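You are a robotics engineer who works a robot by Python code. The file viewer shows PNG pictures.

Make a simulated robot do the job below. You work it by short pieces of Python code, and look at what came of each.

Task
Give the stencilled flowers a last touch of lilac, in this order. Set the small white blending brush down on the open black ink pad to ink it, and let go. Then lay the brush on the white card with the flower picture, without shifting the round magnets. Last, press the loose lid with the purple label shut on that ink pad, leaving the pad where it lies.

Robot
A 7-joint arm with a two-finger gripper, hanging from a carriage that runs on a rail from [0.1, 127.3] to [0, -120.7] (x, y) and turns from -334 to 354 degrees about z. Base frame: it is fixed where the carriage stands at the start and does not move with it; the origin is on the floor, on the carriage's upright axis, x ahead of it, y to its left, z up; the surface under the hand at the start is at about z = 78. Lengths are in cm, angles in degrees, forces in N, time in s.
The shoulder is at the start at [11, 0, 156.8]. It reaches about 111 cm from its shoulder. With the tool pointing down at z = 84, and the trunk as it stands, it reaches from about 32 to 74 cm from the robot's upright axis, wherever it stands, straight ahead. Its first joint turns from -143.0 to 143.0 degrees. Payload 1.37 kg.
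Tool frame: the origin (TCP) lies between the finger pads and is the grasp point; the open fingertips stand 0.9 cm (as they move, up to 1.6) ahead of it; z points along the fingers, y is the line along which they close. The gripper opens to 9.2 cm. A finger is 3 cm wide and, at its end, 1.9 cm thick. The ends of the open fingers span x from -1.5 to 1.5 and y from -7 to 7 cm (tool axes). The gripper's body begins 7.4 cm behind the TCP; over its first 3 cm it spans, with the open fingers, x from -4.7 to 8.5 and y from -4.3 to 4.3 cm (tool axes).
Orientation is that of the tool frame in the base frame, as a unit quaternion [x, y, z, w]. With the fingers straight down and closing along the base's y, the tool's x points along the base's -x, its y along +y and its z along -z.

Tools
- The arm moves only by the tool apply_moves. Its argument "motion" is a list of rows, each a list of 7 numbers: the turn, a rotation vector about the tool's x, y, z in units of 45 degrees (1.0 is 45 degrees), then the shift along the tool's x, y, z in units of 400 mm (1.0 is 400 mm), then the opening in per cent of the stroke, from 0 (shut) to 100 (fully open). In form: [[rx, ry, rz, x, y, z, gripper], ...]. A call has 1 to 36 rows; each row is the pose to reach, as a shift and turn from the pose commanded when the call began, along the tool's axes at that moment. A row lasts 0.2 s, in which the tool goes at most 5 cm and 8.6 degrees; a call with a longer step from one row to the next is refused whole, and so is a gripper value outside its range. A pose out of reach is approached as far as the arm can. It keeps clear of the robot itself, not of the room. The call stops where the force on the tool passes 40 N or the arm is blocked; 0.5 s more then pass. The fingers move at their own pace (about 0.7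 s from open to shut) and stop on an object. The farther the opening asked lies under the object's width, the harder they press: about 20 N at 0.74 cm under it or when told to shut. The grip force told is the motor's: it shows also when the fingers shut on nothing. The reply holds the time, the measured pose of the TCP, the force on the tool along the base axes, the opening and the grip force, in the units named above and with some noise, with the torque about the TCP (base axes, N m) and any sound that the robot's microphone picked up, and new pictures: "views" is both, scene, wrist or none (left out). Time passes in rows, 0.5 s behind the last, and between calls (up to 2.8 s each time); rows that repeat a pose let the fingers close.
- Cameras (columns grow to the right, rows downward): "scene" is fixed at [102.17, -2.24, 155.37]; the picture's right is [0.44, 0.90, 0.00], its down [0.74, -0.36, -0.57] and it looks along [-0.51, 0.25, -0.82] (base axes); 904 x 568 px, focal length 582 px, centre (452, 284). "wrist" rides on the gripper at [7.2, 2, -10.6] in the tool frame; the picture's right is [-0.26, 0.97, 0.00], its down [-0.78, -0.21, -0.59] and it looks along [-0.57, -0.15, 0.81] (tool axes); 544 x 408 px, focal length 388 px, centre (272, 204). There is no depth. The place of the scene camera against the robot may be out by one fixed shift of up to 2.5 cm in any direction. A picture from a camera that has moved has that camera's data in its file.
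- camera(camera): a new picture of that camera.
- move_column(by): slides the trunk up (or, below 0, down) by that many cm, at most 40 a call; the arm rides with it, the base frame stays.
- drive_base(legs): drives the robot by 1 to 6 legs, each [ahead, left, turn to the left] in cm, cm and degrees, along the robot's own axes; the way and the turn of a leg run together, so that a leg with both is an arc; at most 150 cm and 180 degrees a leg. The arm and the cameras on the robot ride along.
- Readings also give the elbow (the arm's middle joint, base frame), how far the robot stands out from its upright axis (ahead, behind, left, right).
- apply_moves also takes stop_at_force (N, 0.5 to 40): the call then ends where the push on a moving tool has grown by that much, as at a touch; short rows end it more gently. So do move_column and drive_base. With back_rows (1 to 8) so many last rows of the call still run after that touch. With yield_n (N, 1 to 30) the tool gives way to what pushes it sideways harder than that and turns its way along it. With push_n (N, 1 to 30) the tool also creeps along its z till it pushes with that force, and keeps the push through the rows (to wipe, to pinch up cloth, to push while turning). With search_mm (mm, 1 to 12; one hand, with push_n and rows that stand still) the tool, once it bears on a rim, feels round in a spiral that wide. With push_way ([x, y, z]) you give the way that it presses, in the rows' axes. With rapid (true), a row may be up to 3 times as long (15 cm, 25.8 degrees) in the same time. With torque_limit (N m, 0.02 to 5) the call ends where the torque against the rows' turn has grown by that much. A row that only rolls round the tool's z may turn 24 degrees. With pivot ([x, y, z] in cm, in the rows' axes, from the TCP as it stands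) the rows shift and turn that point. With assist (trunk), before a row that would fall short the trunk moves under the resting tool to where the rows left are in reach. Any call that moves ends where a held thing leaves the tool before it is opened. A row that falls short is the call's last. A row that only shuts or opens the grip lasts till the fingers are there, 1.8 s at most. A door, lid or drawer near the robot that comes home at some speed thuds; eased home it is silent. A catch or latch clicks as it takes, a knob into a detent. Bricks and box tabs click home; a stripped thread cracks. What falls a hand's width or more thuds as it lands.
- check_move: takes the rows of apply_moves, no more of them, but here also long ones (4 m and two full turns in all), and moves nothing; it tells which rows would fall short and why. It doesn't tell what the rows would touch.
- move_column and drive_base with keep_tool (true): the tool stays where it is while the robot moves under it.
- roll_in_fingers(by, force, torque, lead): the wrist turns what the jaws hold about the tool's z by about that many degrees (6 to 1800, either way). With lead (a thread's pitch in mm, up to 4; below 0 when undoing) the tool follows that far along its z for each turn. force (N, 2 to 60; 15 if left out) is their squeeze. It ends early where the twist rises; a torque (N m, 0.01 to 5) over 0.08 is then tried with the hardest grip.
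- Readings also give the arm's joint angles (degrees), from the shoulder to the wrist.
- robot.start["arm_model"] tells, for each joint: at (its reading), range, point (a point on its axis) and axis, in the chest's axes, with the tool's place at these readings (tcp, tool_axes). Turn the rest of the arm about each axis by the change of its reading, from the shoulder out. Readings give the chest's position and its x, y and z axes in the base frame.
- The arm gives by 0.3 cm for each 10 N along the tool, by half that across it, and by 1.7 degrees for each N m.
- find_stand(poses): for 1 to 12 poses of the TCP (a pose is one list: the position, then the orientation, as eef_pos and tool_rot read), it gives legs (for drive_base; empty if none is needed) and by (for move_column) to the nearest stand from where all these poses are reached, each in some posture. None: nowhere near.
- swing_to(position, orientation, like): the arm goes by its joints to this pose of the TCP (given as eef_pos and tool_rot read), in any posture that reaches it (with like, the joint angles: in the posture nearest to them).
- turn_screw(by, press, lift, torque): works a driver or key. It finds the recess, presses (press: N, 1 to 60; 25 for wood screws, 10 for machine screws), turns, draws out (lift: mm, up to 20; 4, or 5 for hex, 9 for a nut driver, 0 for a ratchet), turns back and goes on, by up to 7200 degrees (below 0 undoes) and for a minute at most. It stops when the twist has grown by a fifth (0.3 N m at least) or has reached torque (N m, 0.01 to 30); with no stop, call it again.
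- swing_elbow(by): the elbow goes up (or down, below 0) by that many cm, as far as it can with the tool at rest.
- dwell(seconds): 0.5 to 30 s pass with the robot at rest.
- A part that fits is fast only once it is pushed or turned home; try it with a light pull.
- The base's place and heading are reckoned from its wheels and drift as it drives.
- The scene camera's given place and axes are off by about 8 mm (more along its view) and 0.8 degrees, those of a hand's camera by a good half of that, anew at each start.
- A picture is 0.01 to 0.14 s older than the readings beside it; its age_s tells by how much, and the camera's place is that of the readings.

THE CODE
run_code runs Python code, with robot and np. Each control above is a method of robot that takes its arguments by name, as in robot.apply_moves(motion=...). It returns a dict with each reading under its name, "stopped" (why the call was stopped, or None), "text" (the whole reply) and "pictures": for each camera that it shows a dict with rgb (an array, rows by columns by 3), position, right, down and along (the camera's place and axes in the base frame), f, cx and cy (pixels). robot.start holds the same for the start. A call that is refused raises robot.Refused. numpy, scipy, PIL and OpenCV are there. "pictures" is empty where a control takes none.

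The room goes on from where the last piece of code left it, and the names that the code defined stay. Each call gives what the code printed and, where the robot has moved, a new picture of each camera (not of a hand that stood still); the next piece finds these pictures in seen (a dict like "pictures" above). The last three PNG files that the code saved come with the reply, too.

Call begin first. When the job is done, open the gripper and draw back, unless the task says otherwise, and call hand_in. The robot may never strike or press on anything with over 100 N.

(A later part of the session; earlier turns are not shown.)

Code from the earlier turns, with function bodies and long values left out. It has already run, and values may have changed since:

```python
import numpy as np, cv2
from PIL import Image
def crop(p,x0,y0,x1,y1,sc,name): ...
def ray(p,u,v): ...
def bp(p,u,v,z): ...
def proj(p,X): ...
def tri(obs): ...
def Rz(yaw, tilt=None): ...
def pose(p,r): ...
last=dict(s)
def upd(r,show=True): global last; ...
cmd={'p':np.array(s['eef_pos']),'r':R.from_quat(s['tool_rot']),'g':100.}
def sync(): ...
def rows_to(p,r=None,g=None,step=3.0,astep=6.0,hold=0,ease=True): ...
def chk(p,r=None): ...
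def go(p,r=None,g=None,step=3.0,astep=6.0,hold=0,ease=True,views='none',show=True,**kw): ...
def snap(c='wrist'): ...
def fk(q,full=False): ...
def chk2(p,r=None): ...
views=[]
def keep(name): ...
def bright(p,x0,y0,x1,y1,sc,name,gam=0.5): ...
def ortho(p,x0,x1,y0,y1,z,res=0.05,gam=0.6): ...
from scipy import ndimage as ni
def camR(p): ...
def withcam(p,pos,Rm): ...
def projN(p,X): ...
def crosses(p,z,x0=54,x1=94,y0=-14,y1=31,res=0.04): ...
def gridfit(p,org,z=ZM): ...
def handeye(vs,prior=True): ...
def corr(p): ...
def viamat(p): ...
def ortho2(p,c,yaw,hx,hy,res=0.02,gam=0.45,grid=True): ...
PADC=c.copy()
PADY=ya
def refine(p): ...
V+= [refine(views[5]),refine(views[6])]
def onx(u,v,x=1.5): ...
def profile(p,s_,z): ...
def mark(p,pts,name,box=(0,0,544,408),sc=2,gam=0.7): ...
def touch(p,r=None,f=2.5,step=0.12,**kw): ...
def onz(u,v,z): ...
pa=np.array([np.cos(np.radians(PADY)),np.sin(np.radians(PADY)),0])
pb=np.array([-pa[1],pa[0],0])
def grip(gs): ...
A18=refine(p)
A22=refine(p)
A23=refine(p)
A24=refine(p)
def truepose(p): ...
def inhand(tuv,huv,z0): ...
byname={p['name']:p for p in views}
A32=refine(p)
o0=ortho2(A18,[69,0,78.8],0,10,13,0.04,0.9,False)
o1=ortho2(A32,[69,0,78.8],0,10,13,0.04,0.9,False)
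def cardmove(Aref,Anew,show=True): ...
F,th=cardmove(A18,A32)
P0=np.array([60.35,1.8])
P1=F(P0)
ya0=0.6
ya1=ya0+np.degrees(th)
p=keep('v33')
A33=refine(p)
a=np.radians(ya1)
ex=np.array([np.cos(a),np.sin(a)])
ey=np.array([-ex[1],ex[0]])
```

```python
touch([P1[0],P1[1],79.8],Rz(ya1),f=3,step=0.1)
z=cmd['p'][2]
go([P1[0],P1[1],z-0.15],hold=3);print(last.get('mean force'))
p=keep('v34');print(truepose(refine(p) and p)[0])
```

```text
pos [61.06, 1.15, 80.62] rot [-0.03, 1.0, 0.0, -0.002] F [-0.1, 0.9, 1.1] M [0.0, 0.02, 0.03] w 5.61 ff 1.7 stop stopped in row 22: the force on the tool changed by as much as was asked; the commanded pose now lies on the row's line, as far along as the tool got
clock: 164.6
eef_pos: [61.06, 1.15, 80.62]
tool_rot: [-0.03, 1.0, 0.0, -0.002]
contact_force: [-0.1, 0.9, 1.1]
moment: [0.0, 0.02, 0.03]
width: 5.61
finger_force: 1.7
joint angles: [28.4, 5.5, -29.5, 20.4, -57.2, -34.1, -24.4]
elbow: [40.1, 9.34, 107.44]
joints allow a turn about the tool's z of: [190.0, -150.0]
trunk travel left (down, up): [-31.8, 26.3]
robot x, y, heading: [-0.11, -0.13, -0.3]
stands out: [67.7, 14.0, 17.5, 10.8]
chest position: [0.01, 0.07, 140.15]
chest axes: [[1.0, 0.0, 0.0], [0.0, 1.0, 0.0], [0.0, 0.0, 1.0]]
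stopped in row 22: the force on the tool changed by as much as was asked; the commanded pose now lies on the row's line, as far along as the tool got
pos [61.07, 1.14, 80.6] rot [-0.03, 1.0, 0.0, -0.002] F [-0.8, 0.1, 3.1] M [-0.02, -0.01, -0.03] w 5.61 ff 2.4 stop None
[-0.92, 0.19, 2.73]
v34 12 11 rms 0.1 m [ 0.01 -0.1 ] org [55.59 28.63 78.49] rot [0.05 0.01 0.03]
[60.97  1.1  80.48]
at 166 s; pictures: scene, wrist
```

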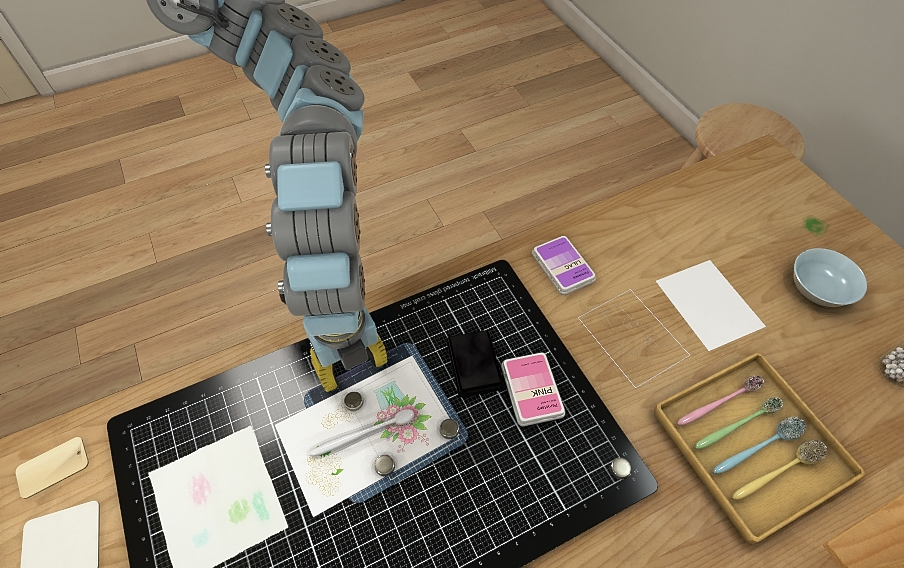

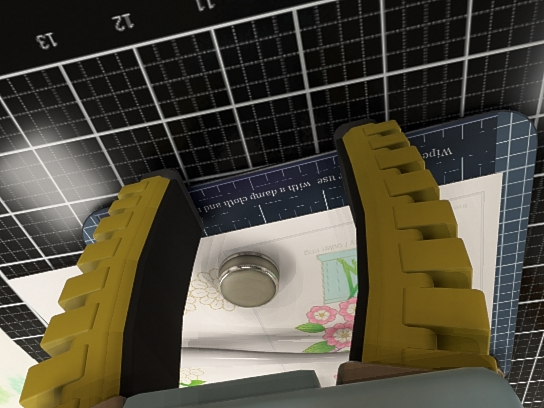

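```python
go(cmd['p']+[0,0,-0.12],hold=2);print(last.get('mean force'))
z=cmd['p'][2]
mid=(P0+P1)/2
go([mid[0],mid[1],z],Rz((ya0+ya1)/2),step=0.1,hold=1,ease=False)
p=keep('v35');bright(p,0,0,544,408,2,'a.png',0.8)
```

```text
pos [61.09, 1.14, 80.59] rot [-0.03, 1.0, 0.0, -0.001] F [-1.2, 0.3, 6.1] M [-0.03, 0.0, 0.03] w 5.65 ff 2.8 stop None
[-1.7, 0.4, 5.58]
pos [60.86, 1.31, 80.48] rot [-0.016, 1.0, -0.001, 0.002] F [0.4, -1.9, 5.4] M [-0.08, -0.08, 0.0] w 5.59 ff 2.0 stop None
at 168 s; pictures: scene, wrist, a.png
```

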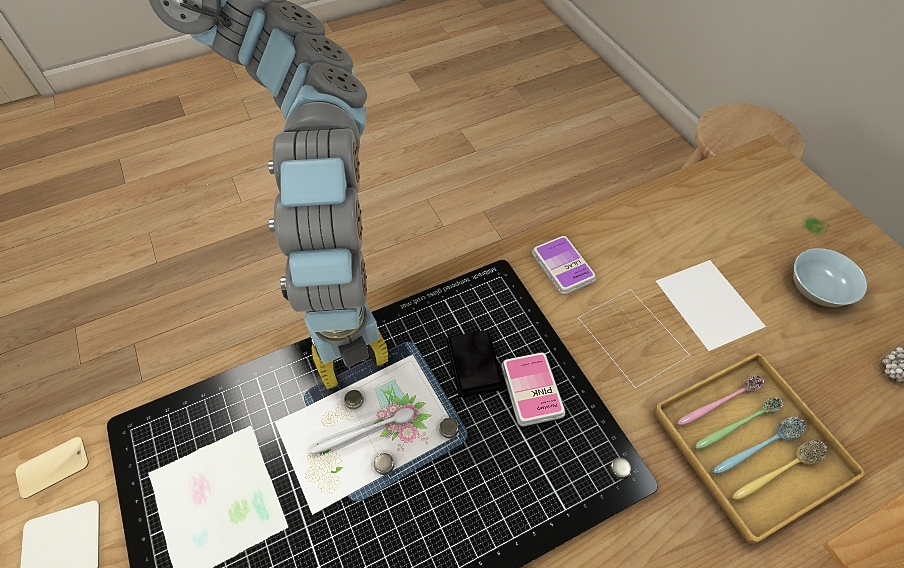

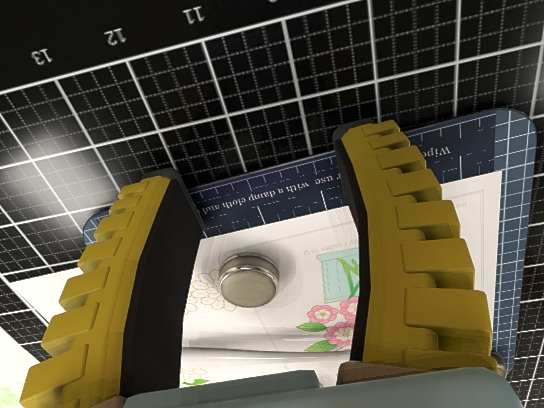

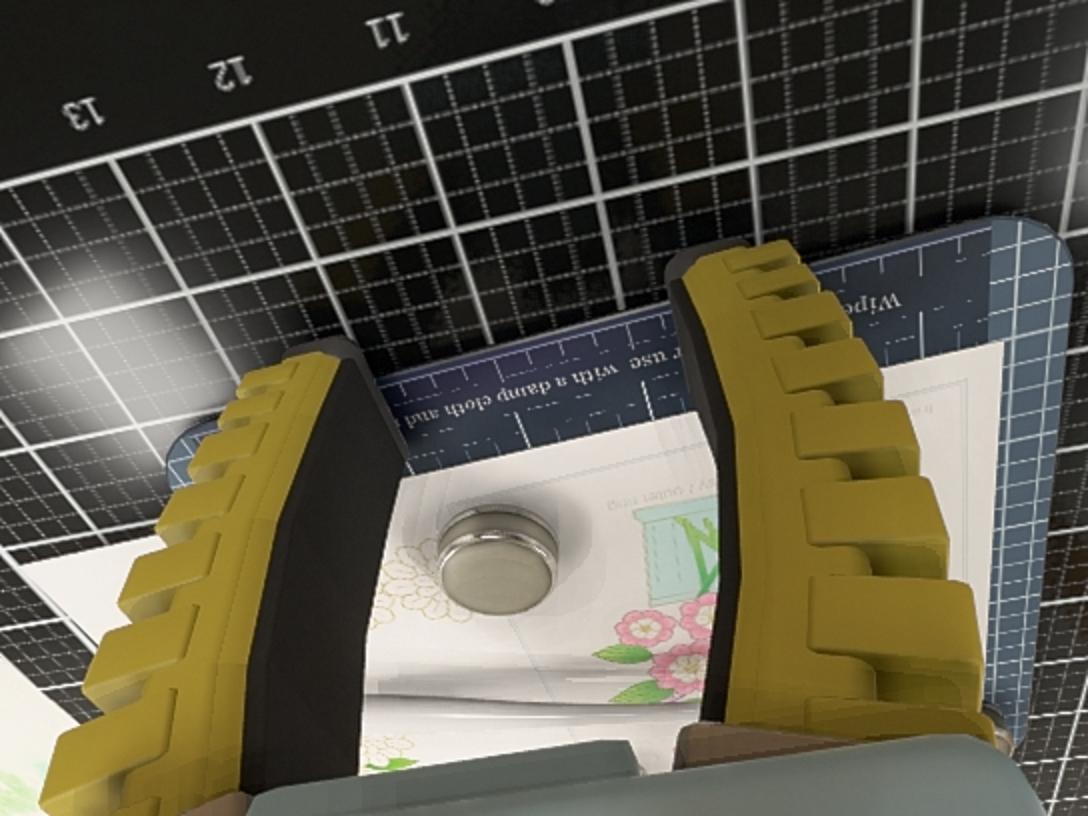

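```python
go([P0[0]-0.1,P0[1]+0.05,z],Rz(ya0-0.1),step=0.1,hold=2,ease=False)
p=keep('v36');A36=refine(p)
t0=truepose(byname['v34'] if 'v34' in byname else [q for q in views if q['name']=='v34'][0]);t1=truepose(p)
print('moved',t1[0]-t0[0],'wanted',P0-P1,'turn',(t1[1]*t0[1].inv()).as_rotvec(degrees=True))
try: cardmove(V[0],A36)
except Exception as e: print(e)
```

```text
pos [60.33, 1.82, 80.59] rot [-0.005, 1.0, 0.001, 0.005] F [1.0, -1.9, 6.0] M [-0.07, -0.07, 0.0] w 5.59 ff 1.9 stop None
v36 10 10 rms 0.11 m [ 0.09 -0.  ] org [55.71 28.7  78.42] rot [-0.05 -0.03  0.1 ]
moved [-0.76  0.69 -0.03] wanted [-0.85  0.64] turn [-0.12 -0.75 -2.81]
inliers 27 turn 2.26 scale 0.998
  m1 [0.35 0.02]
  m2 [0.34 0.43]
  m3 [-0.05  0.41]
  ctr [0.33 0.2 ]
  end [0.73 0.22]
at 170 s; pictures: scene, wrist
```

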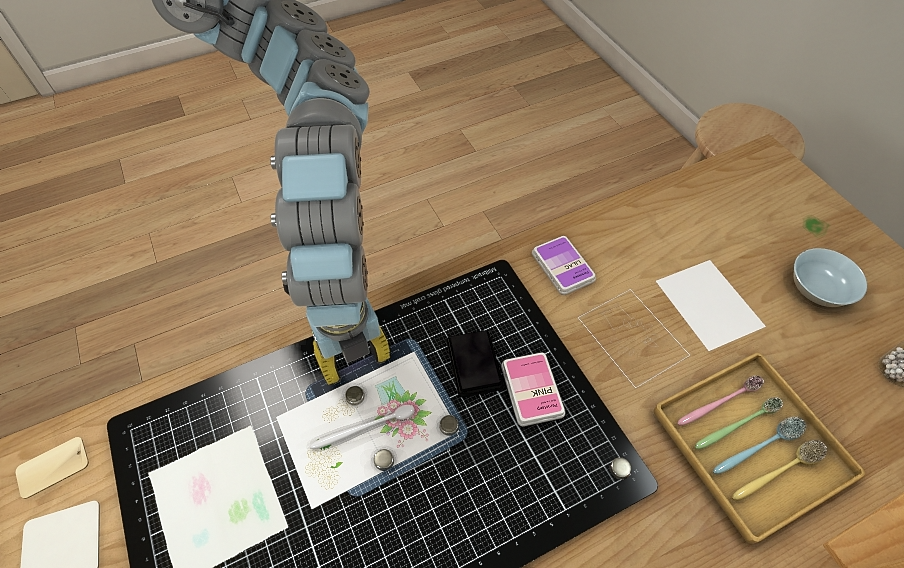

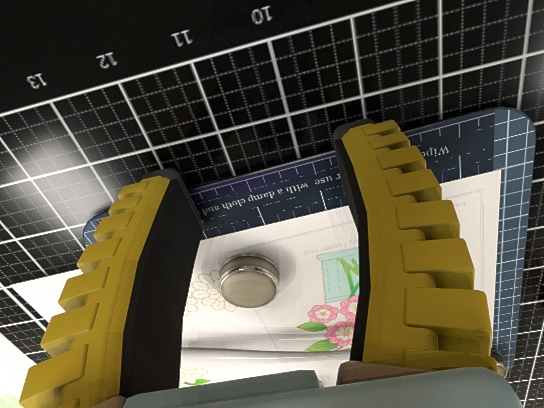

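```python
go(cmd['p']+[0,0,0.6],step=0.2,ease=False)
go(cmd['p']+[0,0,4],step=1.5)
def lookcard():
    go([66,-2,90],Rz(50),g=100,step=2.5)
    go([69.5,-5,92],Rz(90),hold=2); p=keep('c%d'%len(views)); A=refine(p)
    o0=ortho2(A18,[69,0,78.8],0,10,13,0.04,0.9,False);o1=ortho2(A,[69,0,78.8],0,10,13,0.04,0.9,False)
    Image.fromarray(np.hstack([o1,(o0//2+o1//2)])).save('a.png')
    return cardmove(A18,A)
F,th=lookcard()
```

```text
pos [60.0, 1.92, 81.04] rot [-0.006, 1.0, 0.001, 0.002] F [-0.2, 0.0, -0.2] M [-0.01, 0.0, 0.0] w 5.59 ff 2.3 stop None
pos [60.11, 1.91, 84.95] rot [-0.006, 1.0, 0.001, 0.002] F [0.4, -0.3, 0.0] M [-0.02, 0.01, 0.01] w 5.59 ff 2.0 stop None
pos [65.78, -2.02, 89.93] rot [-0.422, 0.906, 0.0, 0.0] F [-0.4, -0.7, 0.3] M [0.0, -0.01, 0.0] w 9.18 ff 0.1 stop None
pos [69.45, -4.84, 91.92] rot [0.707, -0.707, 0.001, 0.002] F [-0.6, 0.7, 0.3] M [0.02, 0.03, -0.02] w 9.18 ff 0.0 stop None
c37 67 63 rms 0.05 m [ 0.01 -0.01] org [55.57 28.7  78.48] rot [-0.01 -0.03  0.08]
inliers 642 turn 1.13 scale 1.0
  m1 [0.04 0.16]
  m2 [0.04 0.36]
  m3 [-0.16  0.36]
  ctr [0.03 0.25]
  end [0.23 0.26]
at 177 s; pictures: scene, wrist, a.png
```

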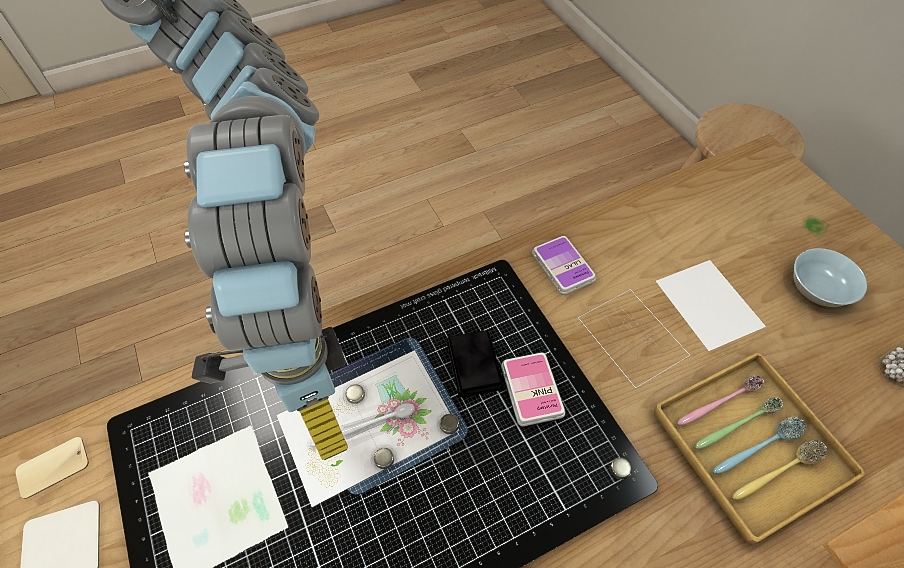

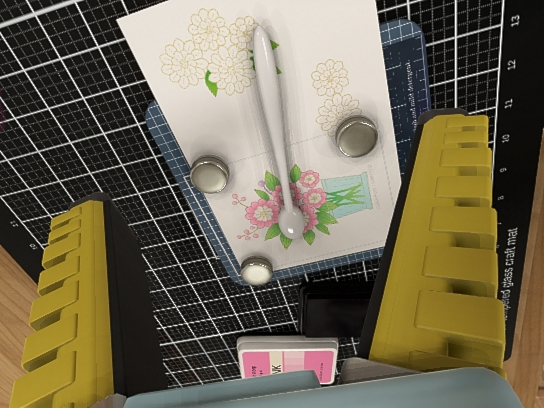

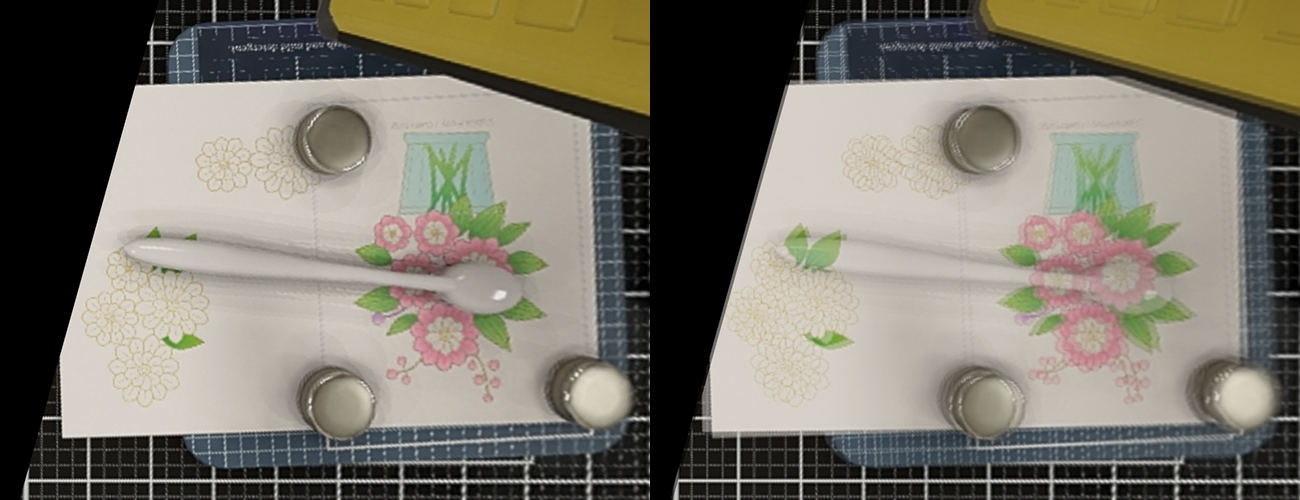

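```python
P1=F(P0);print(P1)
ya1=ya0+np.degrees(th)
go([64,0,88],Rz(40),g=60,step=2.5)
go([P1[0]+0.1,P1[1],82],Rz(ya1),g=60,step=2,hold=2)
touch([P1[0]+0.1,P1[1],80.0],Rz(ya1),f=3,step=0.1)
go(cmd['p']+[0,0,-0.27],hold=2);print(last.get('mean force'))
go(cmd['p']+[0.05,-0.12,0],Rz(ya1-1.7),astep=0.3,hold=2,ease=False)
go(cmd['p']+[0,0,0.6],step=0.2,ease=False)
go(cmd['p']+[0,0,4],step=1.5)
F,th=lookcard()
```

```text
[60.35  1.88]
pos [63.97, 0.07, 87.91] rot [-0.341, 0.94, 0.0, 0.0] F [-0.7, 0.4, -0.5] M [-0.01, -0.02, 0.01] w 5.62 ff 2.3 stop None
pos [60.23, 1.75, 81.92] rot [-0.012, 1.0, 0.0, -0.001] F [0.7, -0.2, 0.7] M [0.03, 0.0, -0.01] w 5.62 ff 2.1 stop None
pos [60.37, 1.92, 80.57] rot [-0.013, 1.0, 0.001, 0.0] F [0.3, 0.2, 0.6] M [0.01, 0.02, -0.01] w 5.62 ff 1.2 stop stopped in row 16: the force on the tool changed by as much as was asked; the commanded pose now lies on the row's line, as far along as the tool got
clock: 185.6
eef_pos: [60.37, 1.92, 80.57]
tool_rot: [-0.013, 1.0, 0.001, 0.0]
contact_force: [0.3, 0.2, 0.6]
moment: [0.01, 0.02, -0.01]
width: 5.62
finger_force: 1.2
joint angles: [26.8, 5.0, -28.7, 20.6, -56.1, -33.7, -21.9]
elbow: [38.76, 9.67, 107.83]
joints allow a turn about the tool's z of: [190.0, -160.0]
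trunk travel left (down, up): [-33.1, 25.0]
robot x, y, heading: [-0.11, -0.13, -0.3]
stands out: [66.9, 14.0, 18.0, 10.5]
chest position: [-0.01, 0.06, 141.55]
chest axes: [[1.0, 0.0, 0.0], [0.0, 1.0, 0.0], [0.0, 0.0, 1.0]]
stopped in row 16: the force on the tool changed by as much as was asked; the commanded pose now lies on the row's line, as far along as the tool got
pos [60.41, 1.91, 80.54] rot [-0.013, 1.0, 0.001, 0.0] F [-2.4, 0.0, 7.2] M [0.02, -0.02, 0.05] w 5.64 ff 2.7 stop None
[-2.21, 0.03, 7.81]
pos [60.43, 1.84, 80.63] rot [0.0, 1.0, 0.001, 0.0] F [-0.4, 0.3, 4.4] M [0.01, -0.01, 0.1] w 5.62 ff 2.2 stop None
pos [60.22, 1.78, 80.76] rot [0.001, 1.0, 0.0, -0.002] F [0.4, 0.3, 0.6] M [0.03, 0.01, 0.01] w 5.62 ff 2.6 stop stopped in row 3: the held thing left the tool; the commanded pose is now the measured one
!! err 0.31 clock: 188.9
eef_pos: [60.22, 1.78, 80.76]
tool_rot: [0.001, 1.0, 0.0, -0.002]
contact_force: [0.4, 0.3, 0.6]
moment: [0.03, 0.01, 0.01]
width: 5.62
finger_force: 2.6
joint angles: [26.8, 5.0, -28.7, 20.7, -56.0, -33.8, -20.5]
elbow: [39.04, 9.64, 107.73]
joints allow a turn about the tool's z of: [190.0, -160.0]
trunk travel left (down, up): [-33.1, 25.0]
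robot x, y, heading: [-0.11, -0.13, -0.3]
stands out: [66.9, 14.0, 17.9, 10.5]
chest position: [0.0, 0.06, 141.55]
chest axes: [[1.0, 0.0, 0.0001], [0.0, 1.0, 0.0], [-0.0001, 0.0, 1.0]]
stopped in row 3: the held thing left the tool; the commanded pose is now the measured one
pos [60.2, 1.82, 84.77] rot [0.001, 1.0, 0.001, -0.002] F [0.6, -0.1, 0.0] M [0.02, 0.0, 0.0] w 5.62 ff 1.6 stop None
pos [66.02, -2.14, 89.91] rot [-0.424, 0.906, 0.0, 0.0] F [-0.5, -0.6, -0.2] M [0.0, 0.02, 0.02] w 9.2 ff 0.0 stop None
pos [69.49, -4.94, 91.81] rot [0.708, -0.707, 0.0, -0.001] F [-0.3, 0.6, 0.5] M [-0.01, 0.03, 0.04] w 9.2 ff 0.1 stop None
c38 68 66 rms 0.07 m [ 0.03 -0.2 ] org [55.55 28.54 78.48] rot [0.04 0.05 0.11]
inliers 543 turn 1.01 scale 1.0
  m1 [0.13 0.13]
  m2 [0.13 0.31]
  m3 [-0.05  0.3 ]
  ctr [0.12 0.2 ]
  end [0.3  0.21]
at 195 s; pictures: scene, wrist, a.png
```

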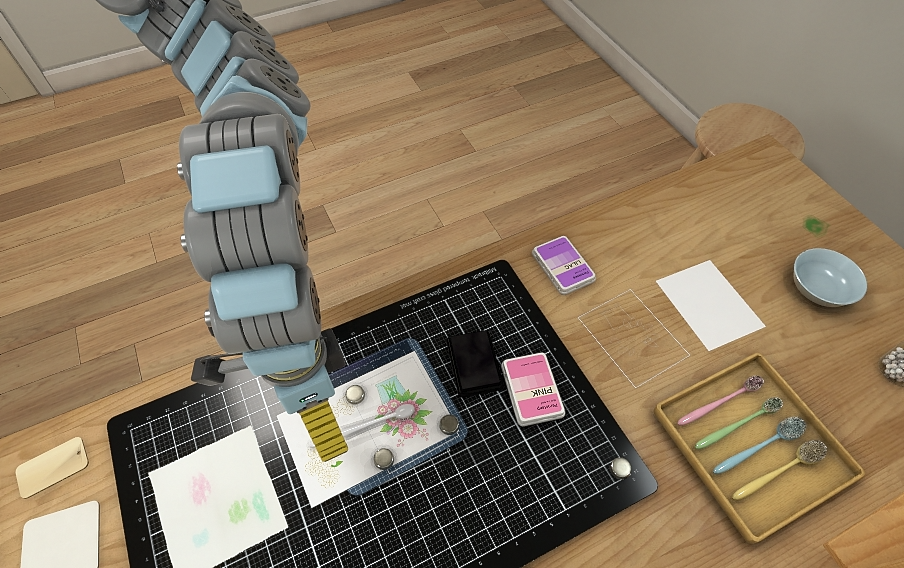

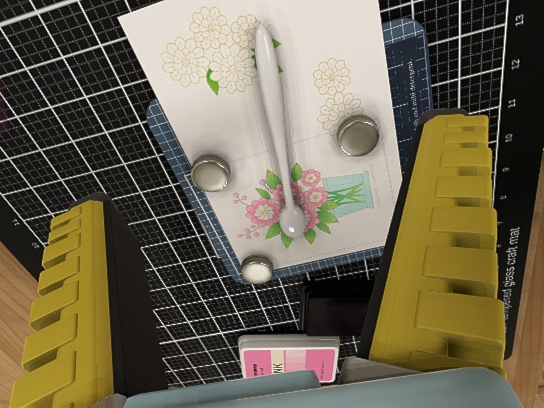

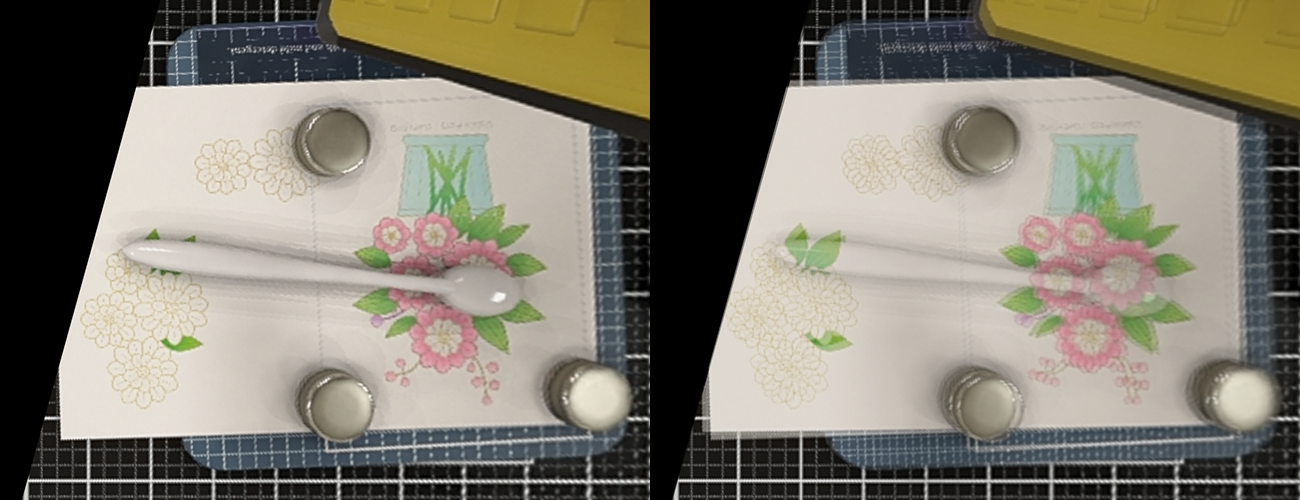

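```python
go([64,20,92],Rz(45),step=3)
go([58,37,90],Rz(0),step=2.5,hold=2); p=keep('l1'); bright(p,0,0,544,408,2,'a.png',0.9)
go([58,37,88],Rz(90),hold=2); p=keep('l2'); bright(p,0,0,544,408,2,'b.png',0.9)
go([59,39,88],Rz(0))
go([59,39,88],Rz(-100),hold=2); p=keep('l3'); bright(p,0,0,544,408,2,'c.png',0.9)
print(last['text'])
```

```text
pos [64.03, 19.83, 91.75] rot [-0.383, 0.924, -0.003, 0.0] F [0.8, -0.7, 0.6] M [0.02, 0.01, 0.02] w 9.2 ff 0.1 stop None
pos [58.05, 37.06, 89.81] rot [-0.001, 1.0, -0.001, -0.002] F [-1.0, 0.2, -0.3] M [0.02, -0.01, 0.04] w 9.2 ff 0.0 stop None
pos [58.0, 37.02, 87.92] rot [0.708, -0.707, 0.0, 0.0] F [-0.4, -0.5, -0.2] M [0.01, 0.0, -0.01] w 9.2 ff 0.1 stop None
pos [59.13, 39.04, 87.98] rot [0.002, 1.0, 0.001, 0.0] F [0.7, -0.9, 0.4] M [0.01, -0.02, 0.01] w 9.2 ff 0.2 stop None
pos [59.04, 39.09, 87.96] rot [0.765, 0.644, 0.0, -0.001] F [0.1, -1.1, -0.4] M [-0.02, 0.02, 0.0] w 9.2 ff 0.1 stop None
clock: 212.4
eef_pos: [59.04, 39.09, 87.96]
tool_rot: [0.765, 0.644, 0.0, -0.001]
contact_force: [0.1, -1.1, -0.4]
mean force: [0.08, 0.23, 0.04]
moment: [-0.02, 0.02, 0.0]
width: 9.2
finger_force: 0.1
joint angles: [-17.8, 15.1, -16.8, 14.5, -24.1, -35.5, 135.6]
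elbow: [40.35, 25.91, 113.34]
joints allow a turn about the tool's z of: [30.0, -320.0]
trunk travel left (down, up): [-34.3, 23.8]
robot x, y, heading: [-0.11, -0.13, -0.3]
stands out: [66.2, 14.0, 48.4, 10.0]
chest position: [0.04, 0.01, 142.62]
chest axes: [[1.0, 0.0, 0.0], [0.0, 1.0, 0.0], [0.0, 0.0, 1.0]]
at 212 s; pictures: scene, wrist, a.png, b.png, c.png
```

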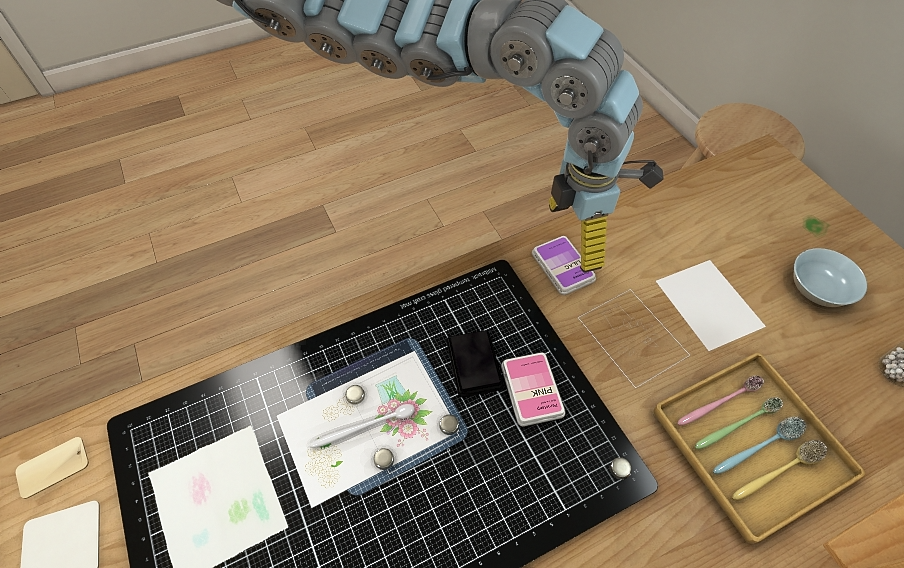

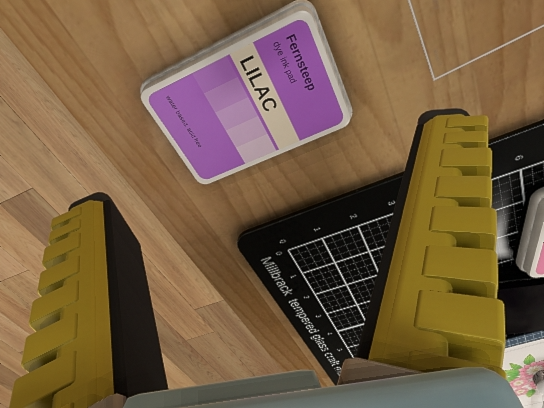

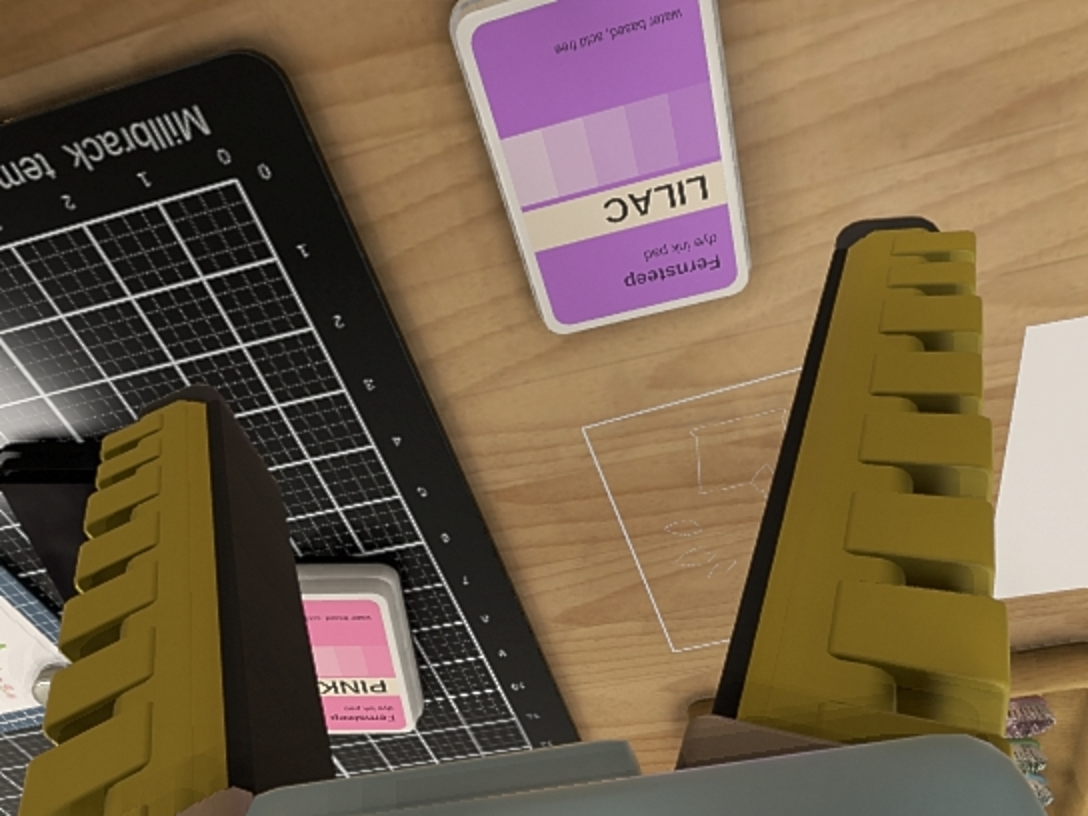

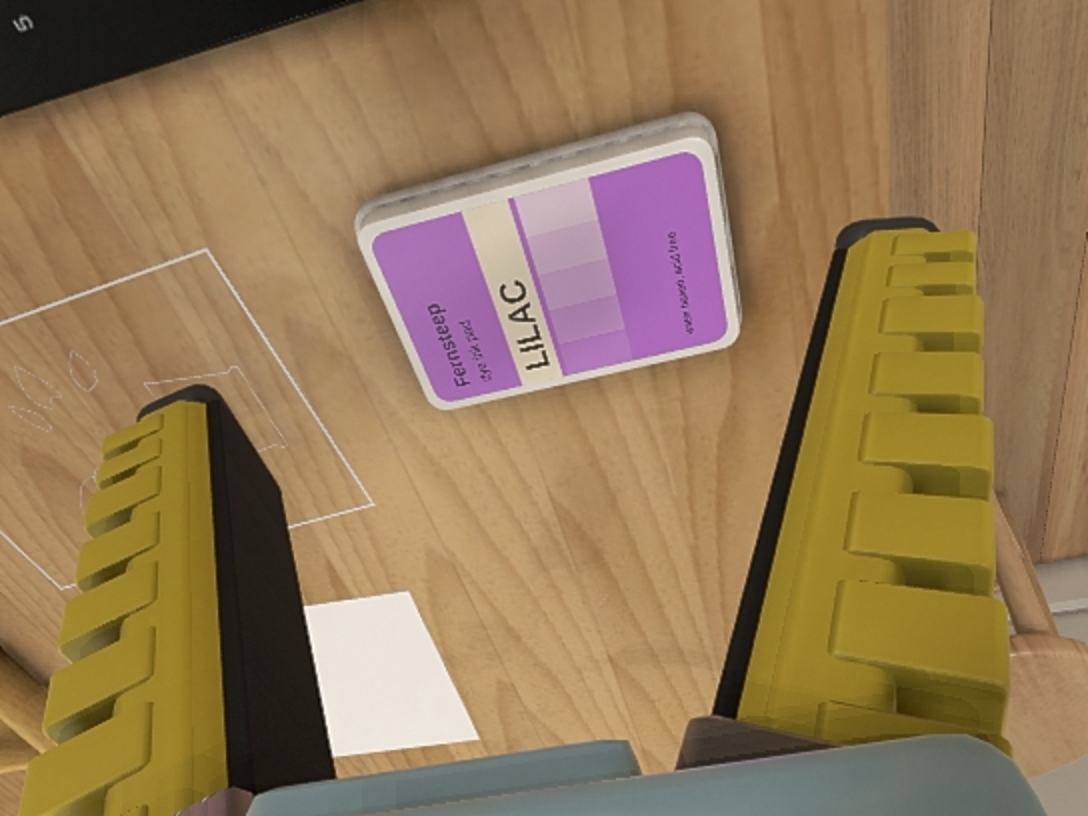

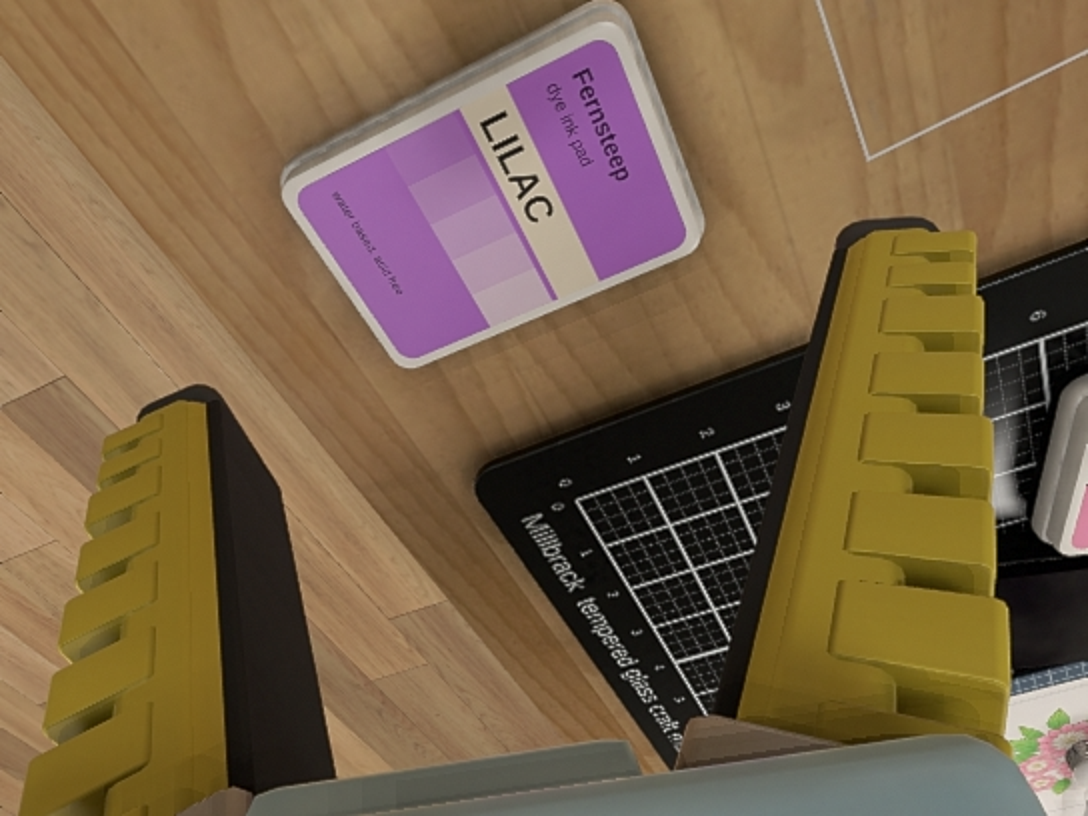

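```python
byname={p['name']:p for p in views}
L=[corr(byname[k]) for k in('l1','l2','l3')]
pts={'a':[(521,212),(508,199),(556,298)],'b':[(534,252),(461,212),(599,281)],'c':[(727,204),(521,386),(507,85)],'d':[(721,162),(562,376),(460,109)],'e':[(499,139),(589,177),(490,328)]}
LP={}
for k,o in pts.items():
    LP[k],e=tri([(q,u/2,v/2) for q,(u,v) in zip(L,o)]);print(k,LP[k],e)
print('stencil',tri([(L[0],583/2,429/2),(L[1],207/2,249/2),(L[2],869/2,158/2)]))
zl=np.mean([x[2] for x in LP.values()])
def labelfit(q,c,yaw,z):
    res=0.02;im=ortho2(q,[c[0],c[1],z],yaw,6,4.5,res,1,False).astype(int)
    m=((im[...,2]-im[...,1])>25)&((im[...,0]-im[...,1])>10)
    m=ni.binary_opening(m,np.ones((5,5)));P=np.argwhere(m)[:,::1].astype(np.float32)
    (cx,cy),(w,h),an=cv2.minAreaRect(P)
    if w<h: w,h=h,w;an-=90
    an=(an+90)%180-90
    d=np.array([(cx+.5)*res-6,(cy+.5)*res-4.5]);a=np.radians(yaw)
    return np.array(c[:2])+[d[0]*np.cos(a)-d[1]*np.sin(a),d[0]*np.sin(a)+d[1]*np.cos(a)],yaw+an,w*res,h*res
for q in L: print(labelfit(q,[58,39],0,zl))
Image.fromarray(np.hstack([ortho2(q,[58,39,zl],0,6,4.5,0.025,0.9) for q in L])).save('a.png')
print('pink',tri([(V[2],421/2,396/2),(V[3],303/2,170/2),(V[0],130+800/4,30+625/4)]))
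```

```text
a [58.38 36.48 79.25] [array([ 0.3, -0.4]), array([0.8, 0.1]), array([1.1, 0.3])]
b [59.66 36.48 79.27] [array([ 0. , -0.2]), array([0.6, 0.2]), array([0.8, 0.1])]
c [59.71 42.12 79.27] [array([-0., -0.]), array([0.7, 0.2]), array([ 0.9, -0.1])]
d [58.45 42.11 79.28] [array([-0.2, -0.4]), array([0.5, 0.5]), array([ 1.1, -0.1])]
e [56.26 36.46 79.28] [array([-0.1, -0.1]), array([0.5, 0.3]), array([ 0.6, -0.1])]
stencil (array([67.36, 36.07, 77.93]), [array([-0.2, -0.6]), array([-0.3,  0.6]), array([0.4, 0.1])])
(array([57.9 , 39.31]), -0.1651153564453125, 8.865091552734375, 5.66677734375)
(array([57.91, 39.28]), 0.0, 8.84, 5.66)
(array([57.86, 39.32]), 0.0, 8.859998779296875, 5.659998779296875)
pink (array([74.89, 20.15, 80.44]), [array([-0.6,  0.9]), array([-0.3,  0.1]), array([-0.4, -0.7])])
at 212 s; pictures: a.png
```

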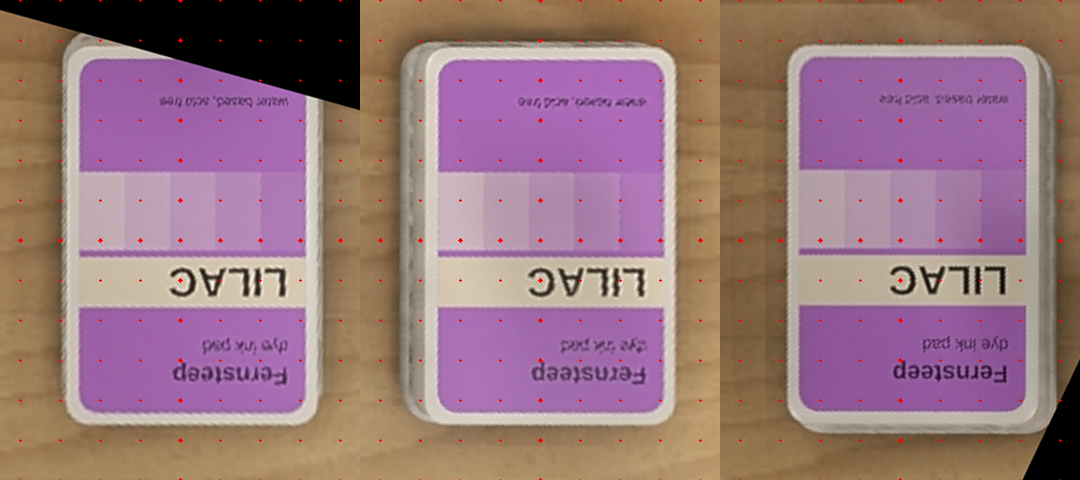

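```python
LIDC=np.array([57.89,39.30,79.27]);LIDY=-0.4
cc=np.r_[PADC[:2],80.44]
Image.fromarray(np.hstack([ortho2(q,cc+2*pa+3*pb,PADY,7,7,0.03,0.6) for q in (V[0],V[2],V[3])])).save('a.png')
def pinkfit(q):
    res=0.02;im=ortho2(q,[75.8,22.8,80.44],PADY,6,4.5,res,1,False).astype(int)
    m=((im[...,0]-im[...,1])>30)&((im[...,2]-im[...,1])>10)
    m=ni.binary_opening(m,np.ones((5,5)));P=np.argwhere(m).astype(np.float32)
    (cx,cy),(w,h),an=cv2.minAreaRect(P)
    if w<h: w,h=h,w;an-=90
    an=(an+90)%180-90
    c=np.array([75.8,22.8,80.44])+((cx+.5)*res-6)*pa+((cy+.5)*res-4.5)*pb
    return c,(c-PADC)@pa,(c-PADC)@pb,an,w*res,h*res
for q in (V[0],V[2],V[3]): print(pinkfit(q))
Image.fromarray(np.hstack([ortho2(q,PADC,PADY,6,4.5,0.025) for q in (A22,A23,A24)])).save('b.png')
```

```text
(array([75.1 , 22.98, 80.44]), np.float64(5.890035809699827), np.float64(7.148244569587554), 0.9710219502449036, 8.828222045898437, 5.637494506835938)
(array([75.11, 22.96, 80.44]), np.float64(5.9107920352857635), np.float64(7.127718751716457), 0.9443503618240356, 8.828031005859375, 5.64176025390625)
(array([75.13, 22.95, 80.44]), np.float64(5.929775799934214), np.float64(7.130562074470365), 0.9835219979286194, 8.843675537109375, 5.633933715820312)
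at 212 s; pictures: a.png, b.png
```

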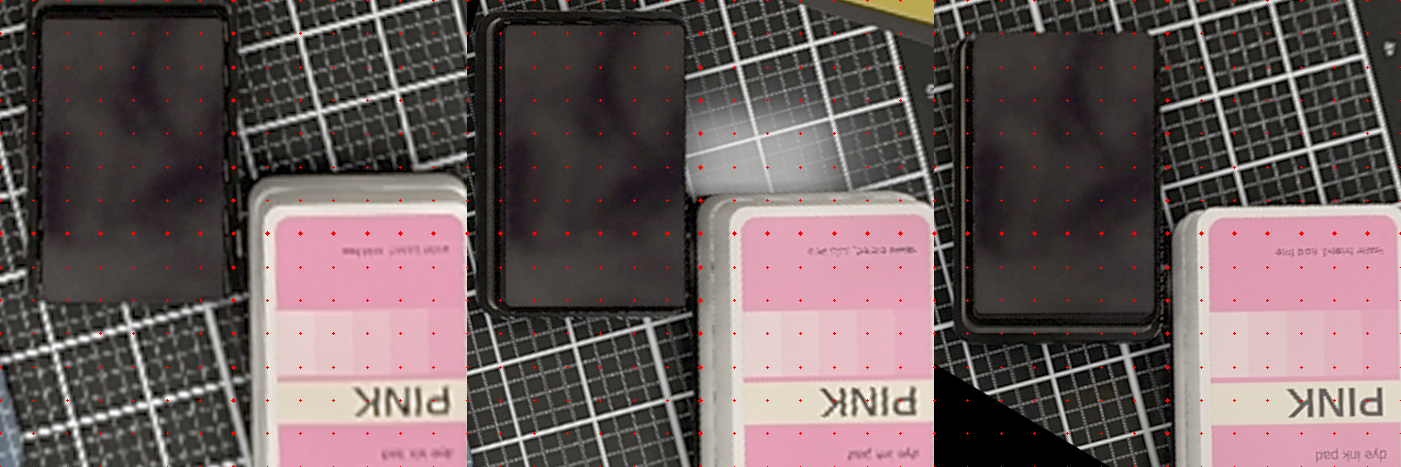

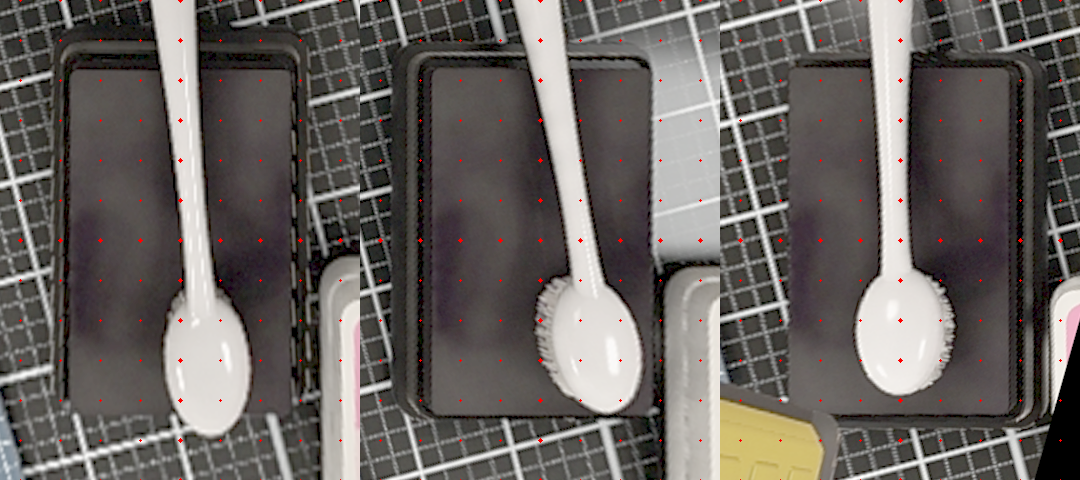

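```python
la=np.array([np.cos(np.radians(LIDY)),np.sin(np.radians(LIDY)),0])
LG=LIDC-1.3*la;LG[2]=79.72
go([57.5,39.2,86],Rz(LIDY),g=82,step=2)
go(LG+[0,0,2.3],step=1.5,hold=2)
p=keep('l4');print(labelfit(corr(p),LIDC,0,79.27))
touch(LG,f=3,step=0.2)
p=keep('l5'); bright(p,0,0,544,408,2,'a.png',0.8)
```

```text
pos [57.46, 39.13, 85.83] rot [0.002, 1.0, 0.001, -0.001] F [-0.2, 0.3, 0.2] M [0.0, -0.01, 0.02] w 7.66 ff 0.6 stop None
pos [56.58, 39.14, 81.91] rot [0.004, 1.0, 0.001, 0.001] F [0.4, -0.4, 0.1] M [-0.03, -0.02, -0.01] w 7.66 ff 1.5 stop None
(array([57.85, 39.38]), 0.0, 8.739998779296876, 5.579998779296875)
pos [56.6, 39.33, 79.66] rot [0.004, 1.0, 0.001, 0.001] F [0.3, -0.9, -0.1] M [0.04, 0.02, 0.01] w 7.66 ff 1.3 stop None
at 221 s; pictures: scene, wrist, a.png
```

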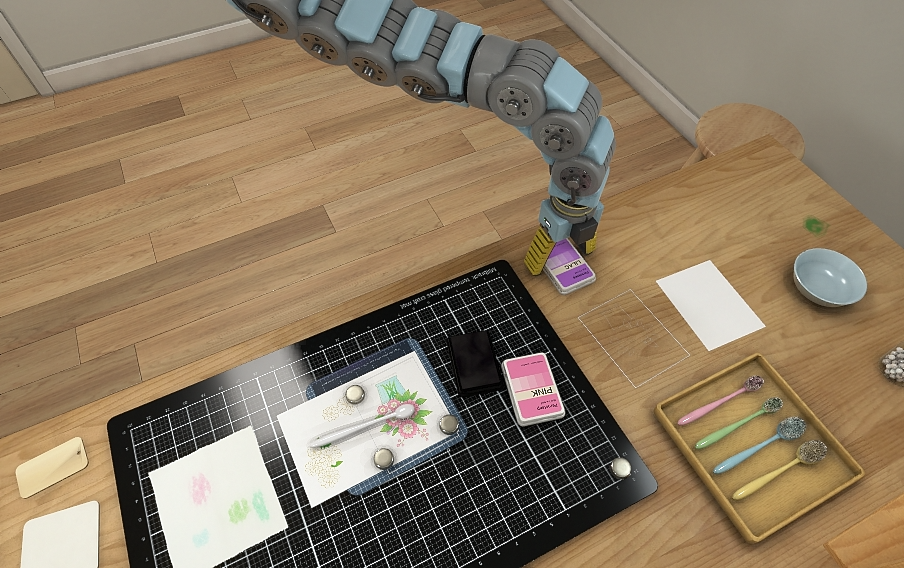

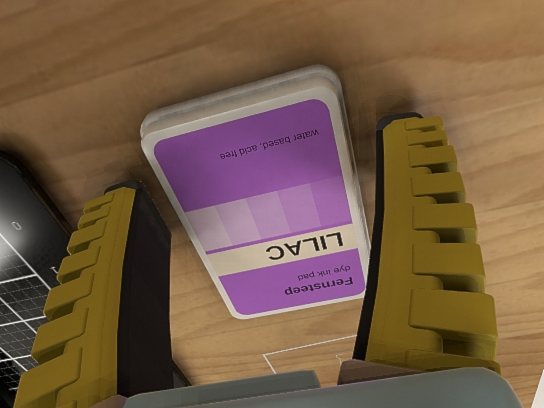

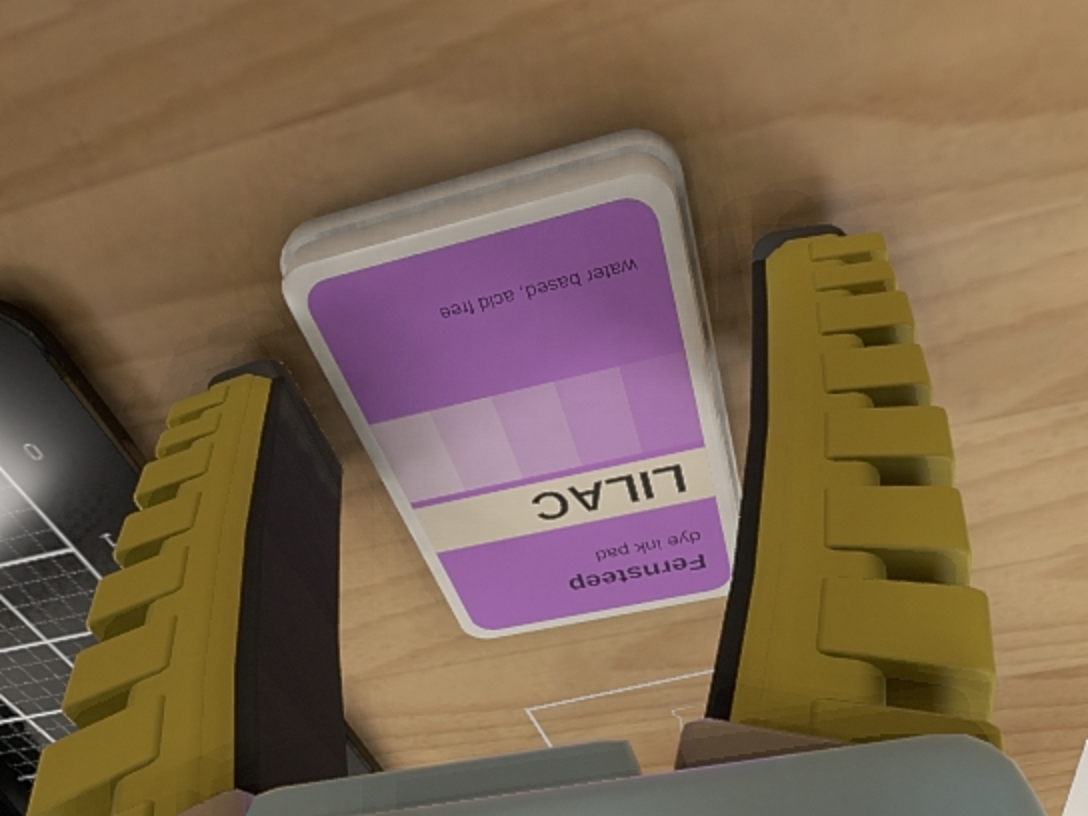

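```python
for u,v,x in ((280,364,1.5),(212,380,1.5),(341,467,-1.5),(754,243,1.5),(840,227,1.5)): print(onx(u/2,v/2,x))
go(cmd['p']+[0,0,-0.15],hold=1)
grip([78,74,70,66,63,63,63])
print(last['text'])
p=keep('l6'); bright(p,0,0,544,408,2,'a.png',0.8)
```

```text
[ 1.5  -4.04  0.95]
[ 1.5  -5.39  0.97]
[-1.5  -4.38  1.66]
[1.5  4.32 1.13]
[1.5  5.63 0.96]
pos [56.8, 39.19, 79.48] rot [0.004, 1.0, 0.0, 0.0] F [-0.2, 0.4, 0.6] M [0.0, 0.0, 0.0] w 7.66 ff 1.9 stop None
pos [56.82, 39.23, 79.53] rot [0.004, 1.0, 0.0, 0.0] F [-0.5, -0.6, 2.6] M [0.0, 0.07, -0.02] w 6.46 ff 13.2 stop None
clock: 223.6
eef_pos: [56.82, 39.23, 79.53]
tool_rot: [0.004, 1.0, 0.0, 0.0]
contact_force: [-0.5, -0.6, 2.6]
mean force: [-0.37, -0.27, 0.93]
moment: [0.0, 0.07, -0.02]
width: 6.46
finger_force: 13.2
joint angles: [-17.4, 14.9, -15.4, 9.9, -21.2, -29.6, 41.0]
elbow: [40.02, 24.7, 110.49]
joints allow a turn about the tool's z of: [130.0, -220.0]
trunk travel left (down, up): [-35.3, 22.8]
robot x, y, heading: [-0.11, -0.13, -0.3]
stands out: [63.6, 14.0, 46.0, 10.0]
chest position: [0.04, -0.04, 143.62]
chest axes: [[1.0, 0.0, 0.0001], [0.0, 1.0, 0.0], [-0.0001, 0.0, 1.0]]
at 224 s; pictures: scene, wrist, a.png
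```

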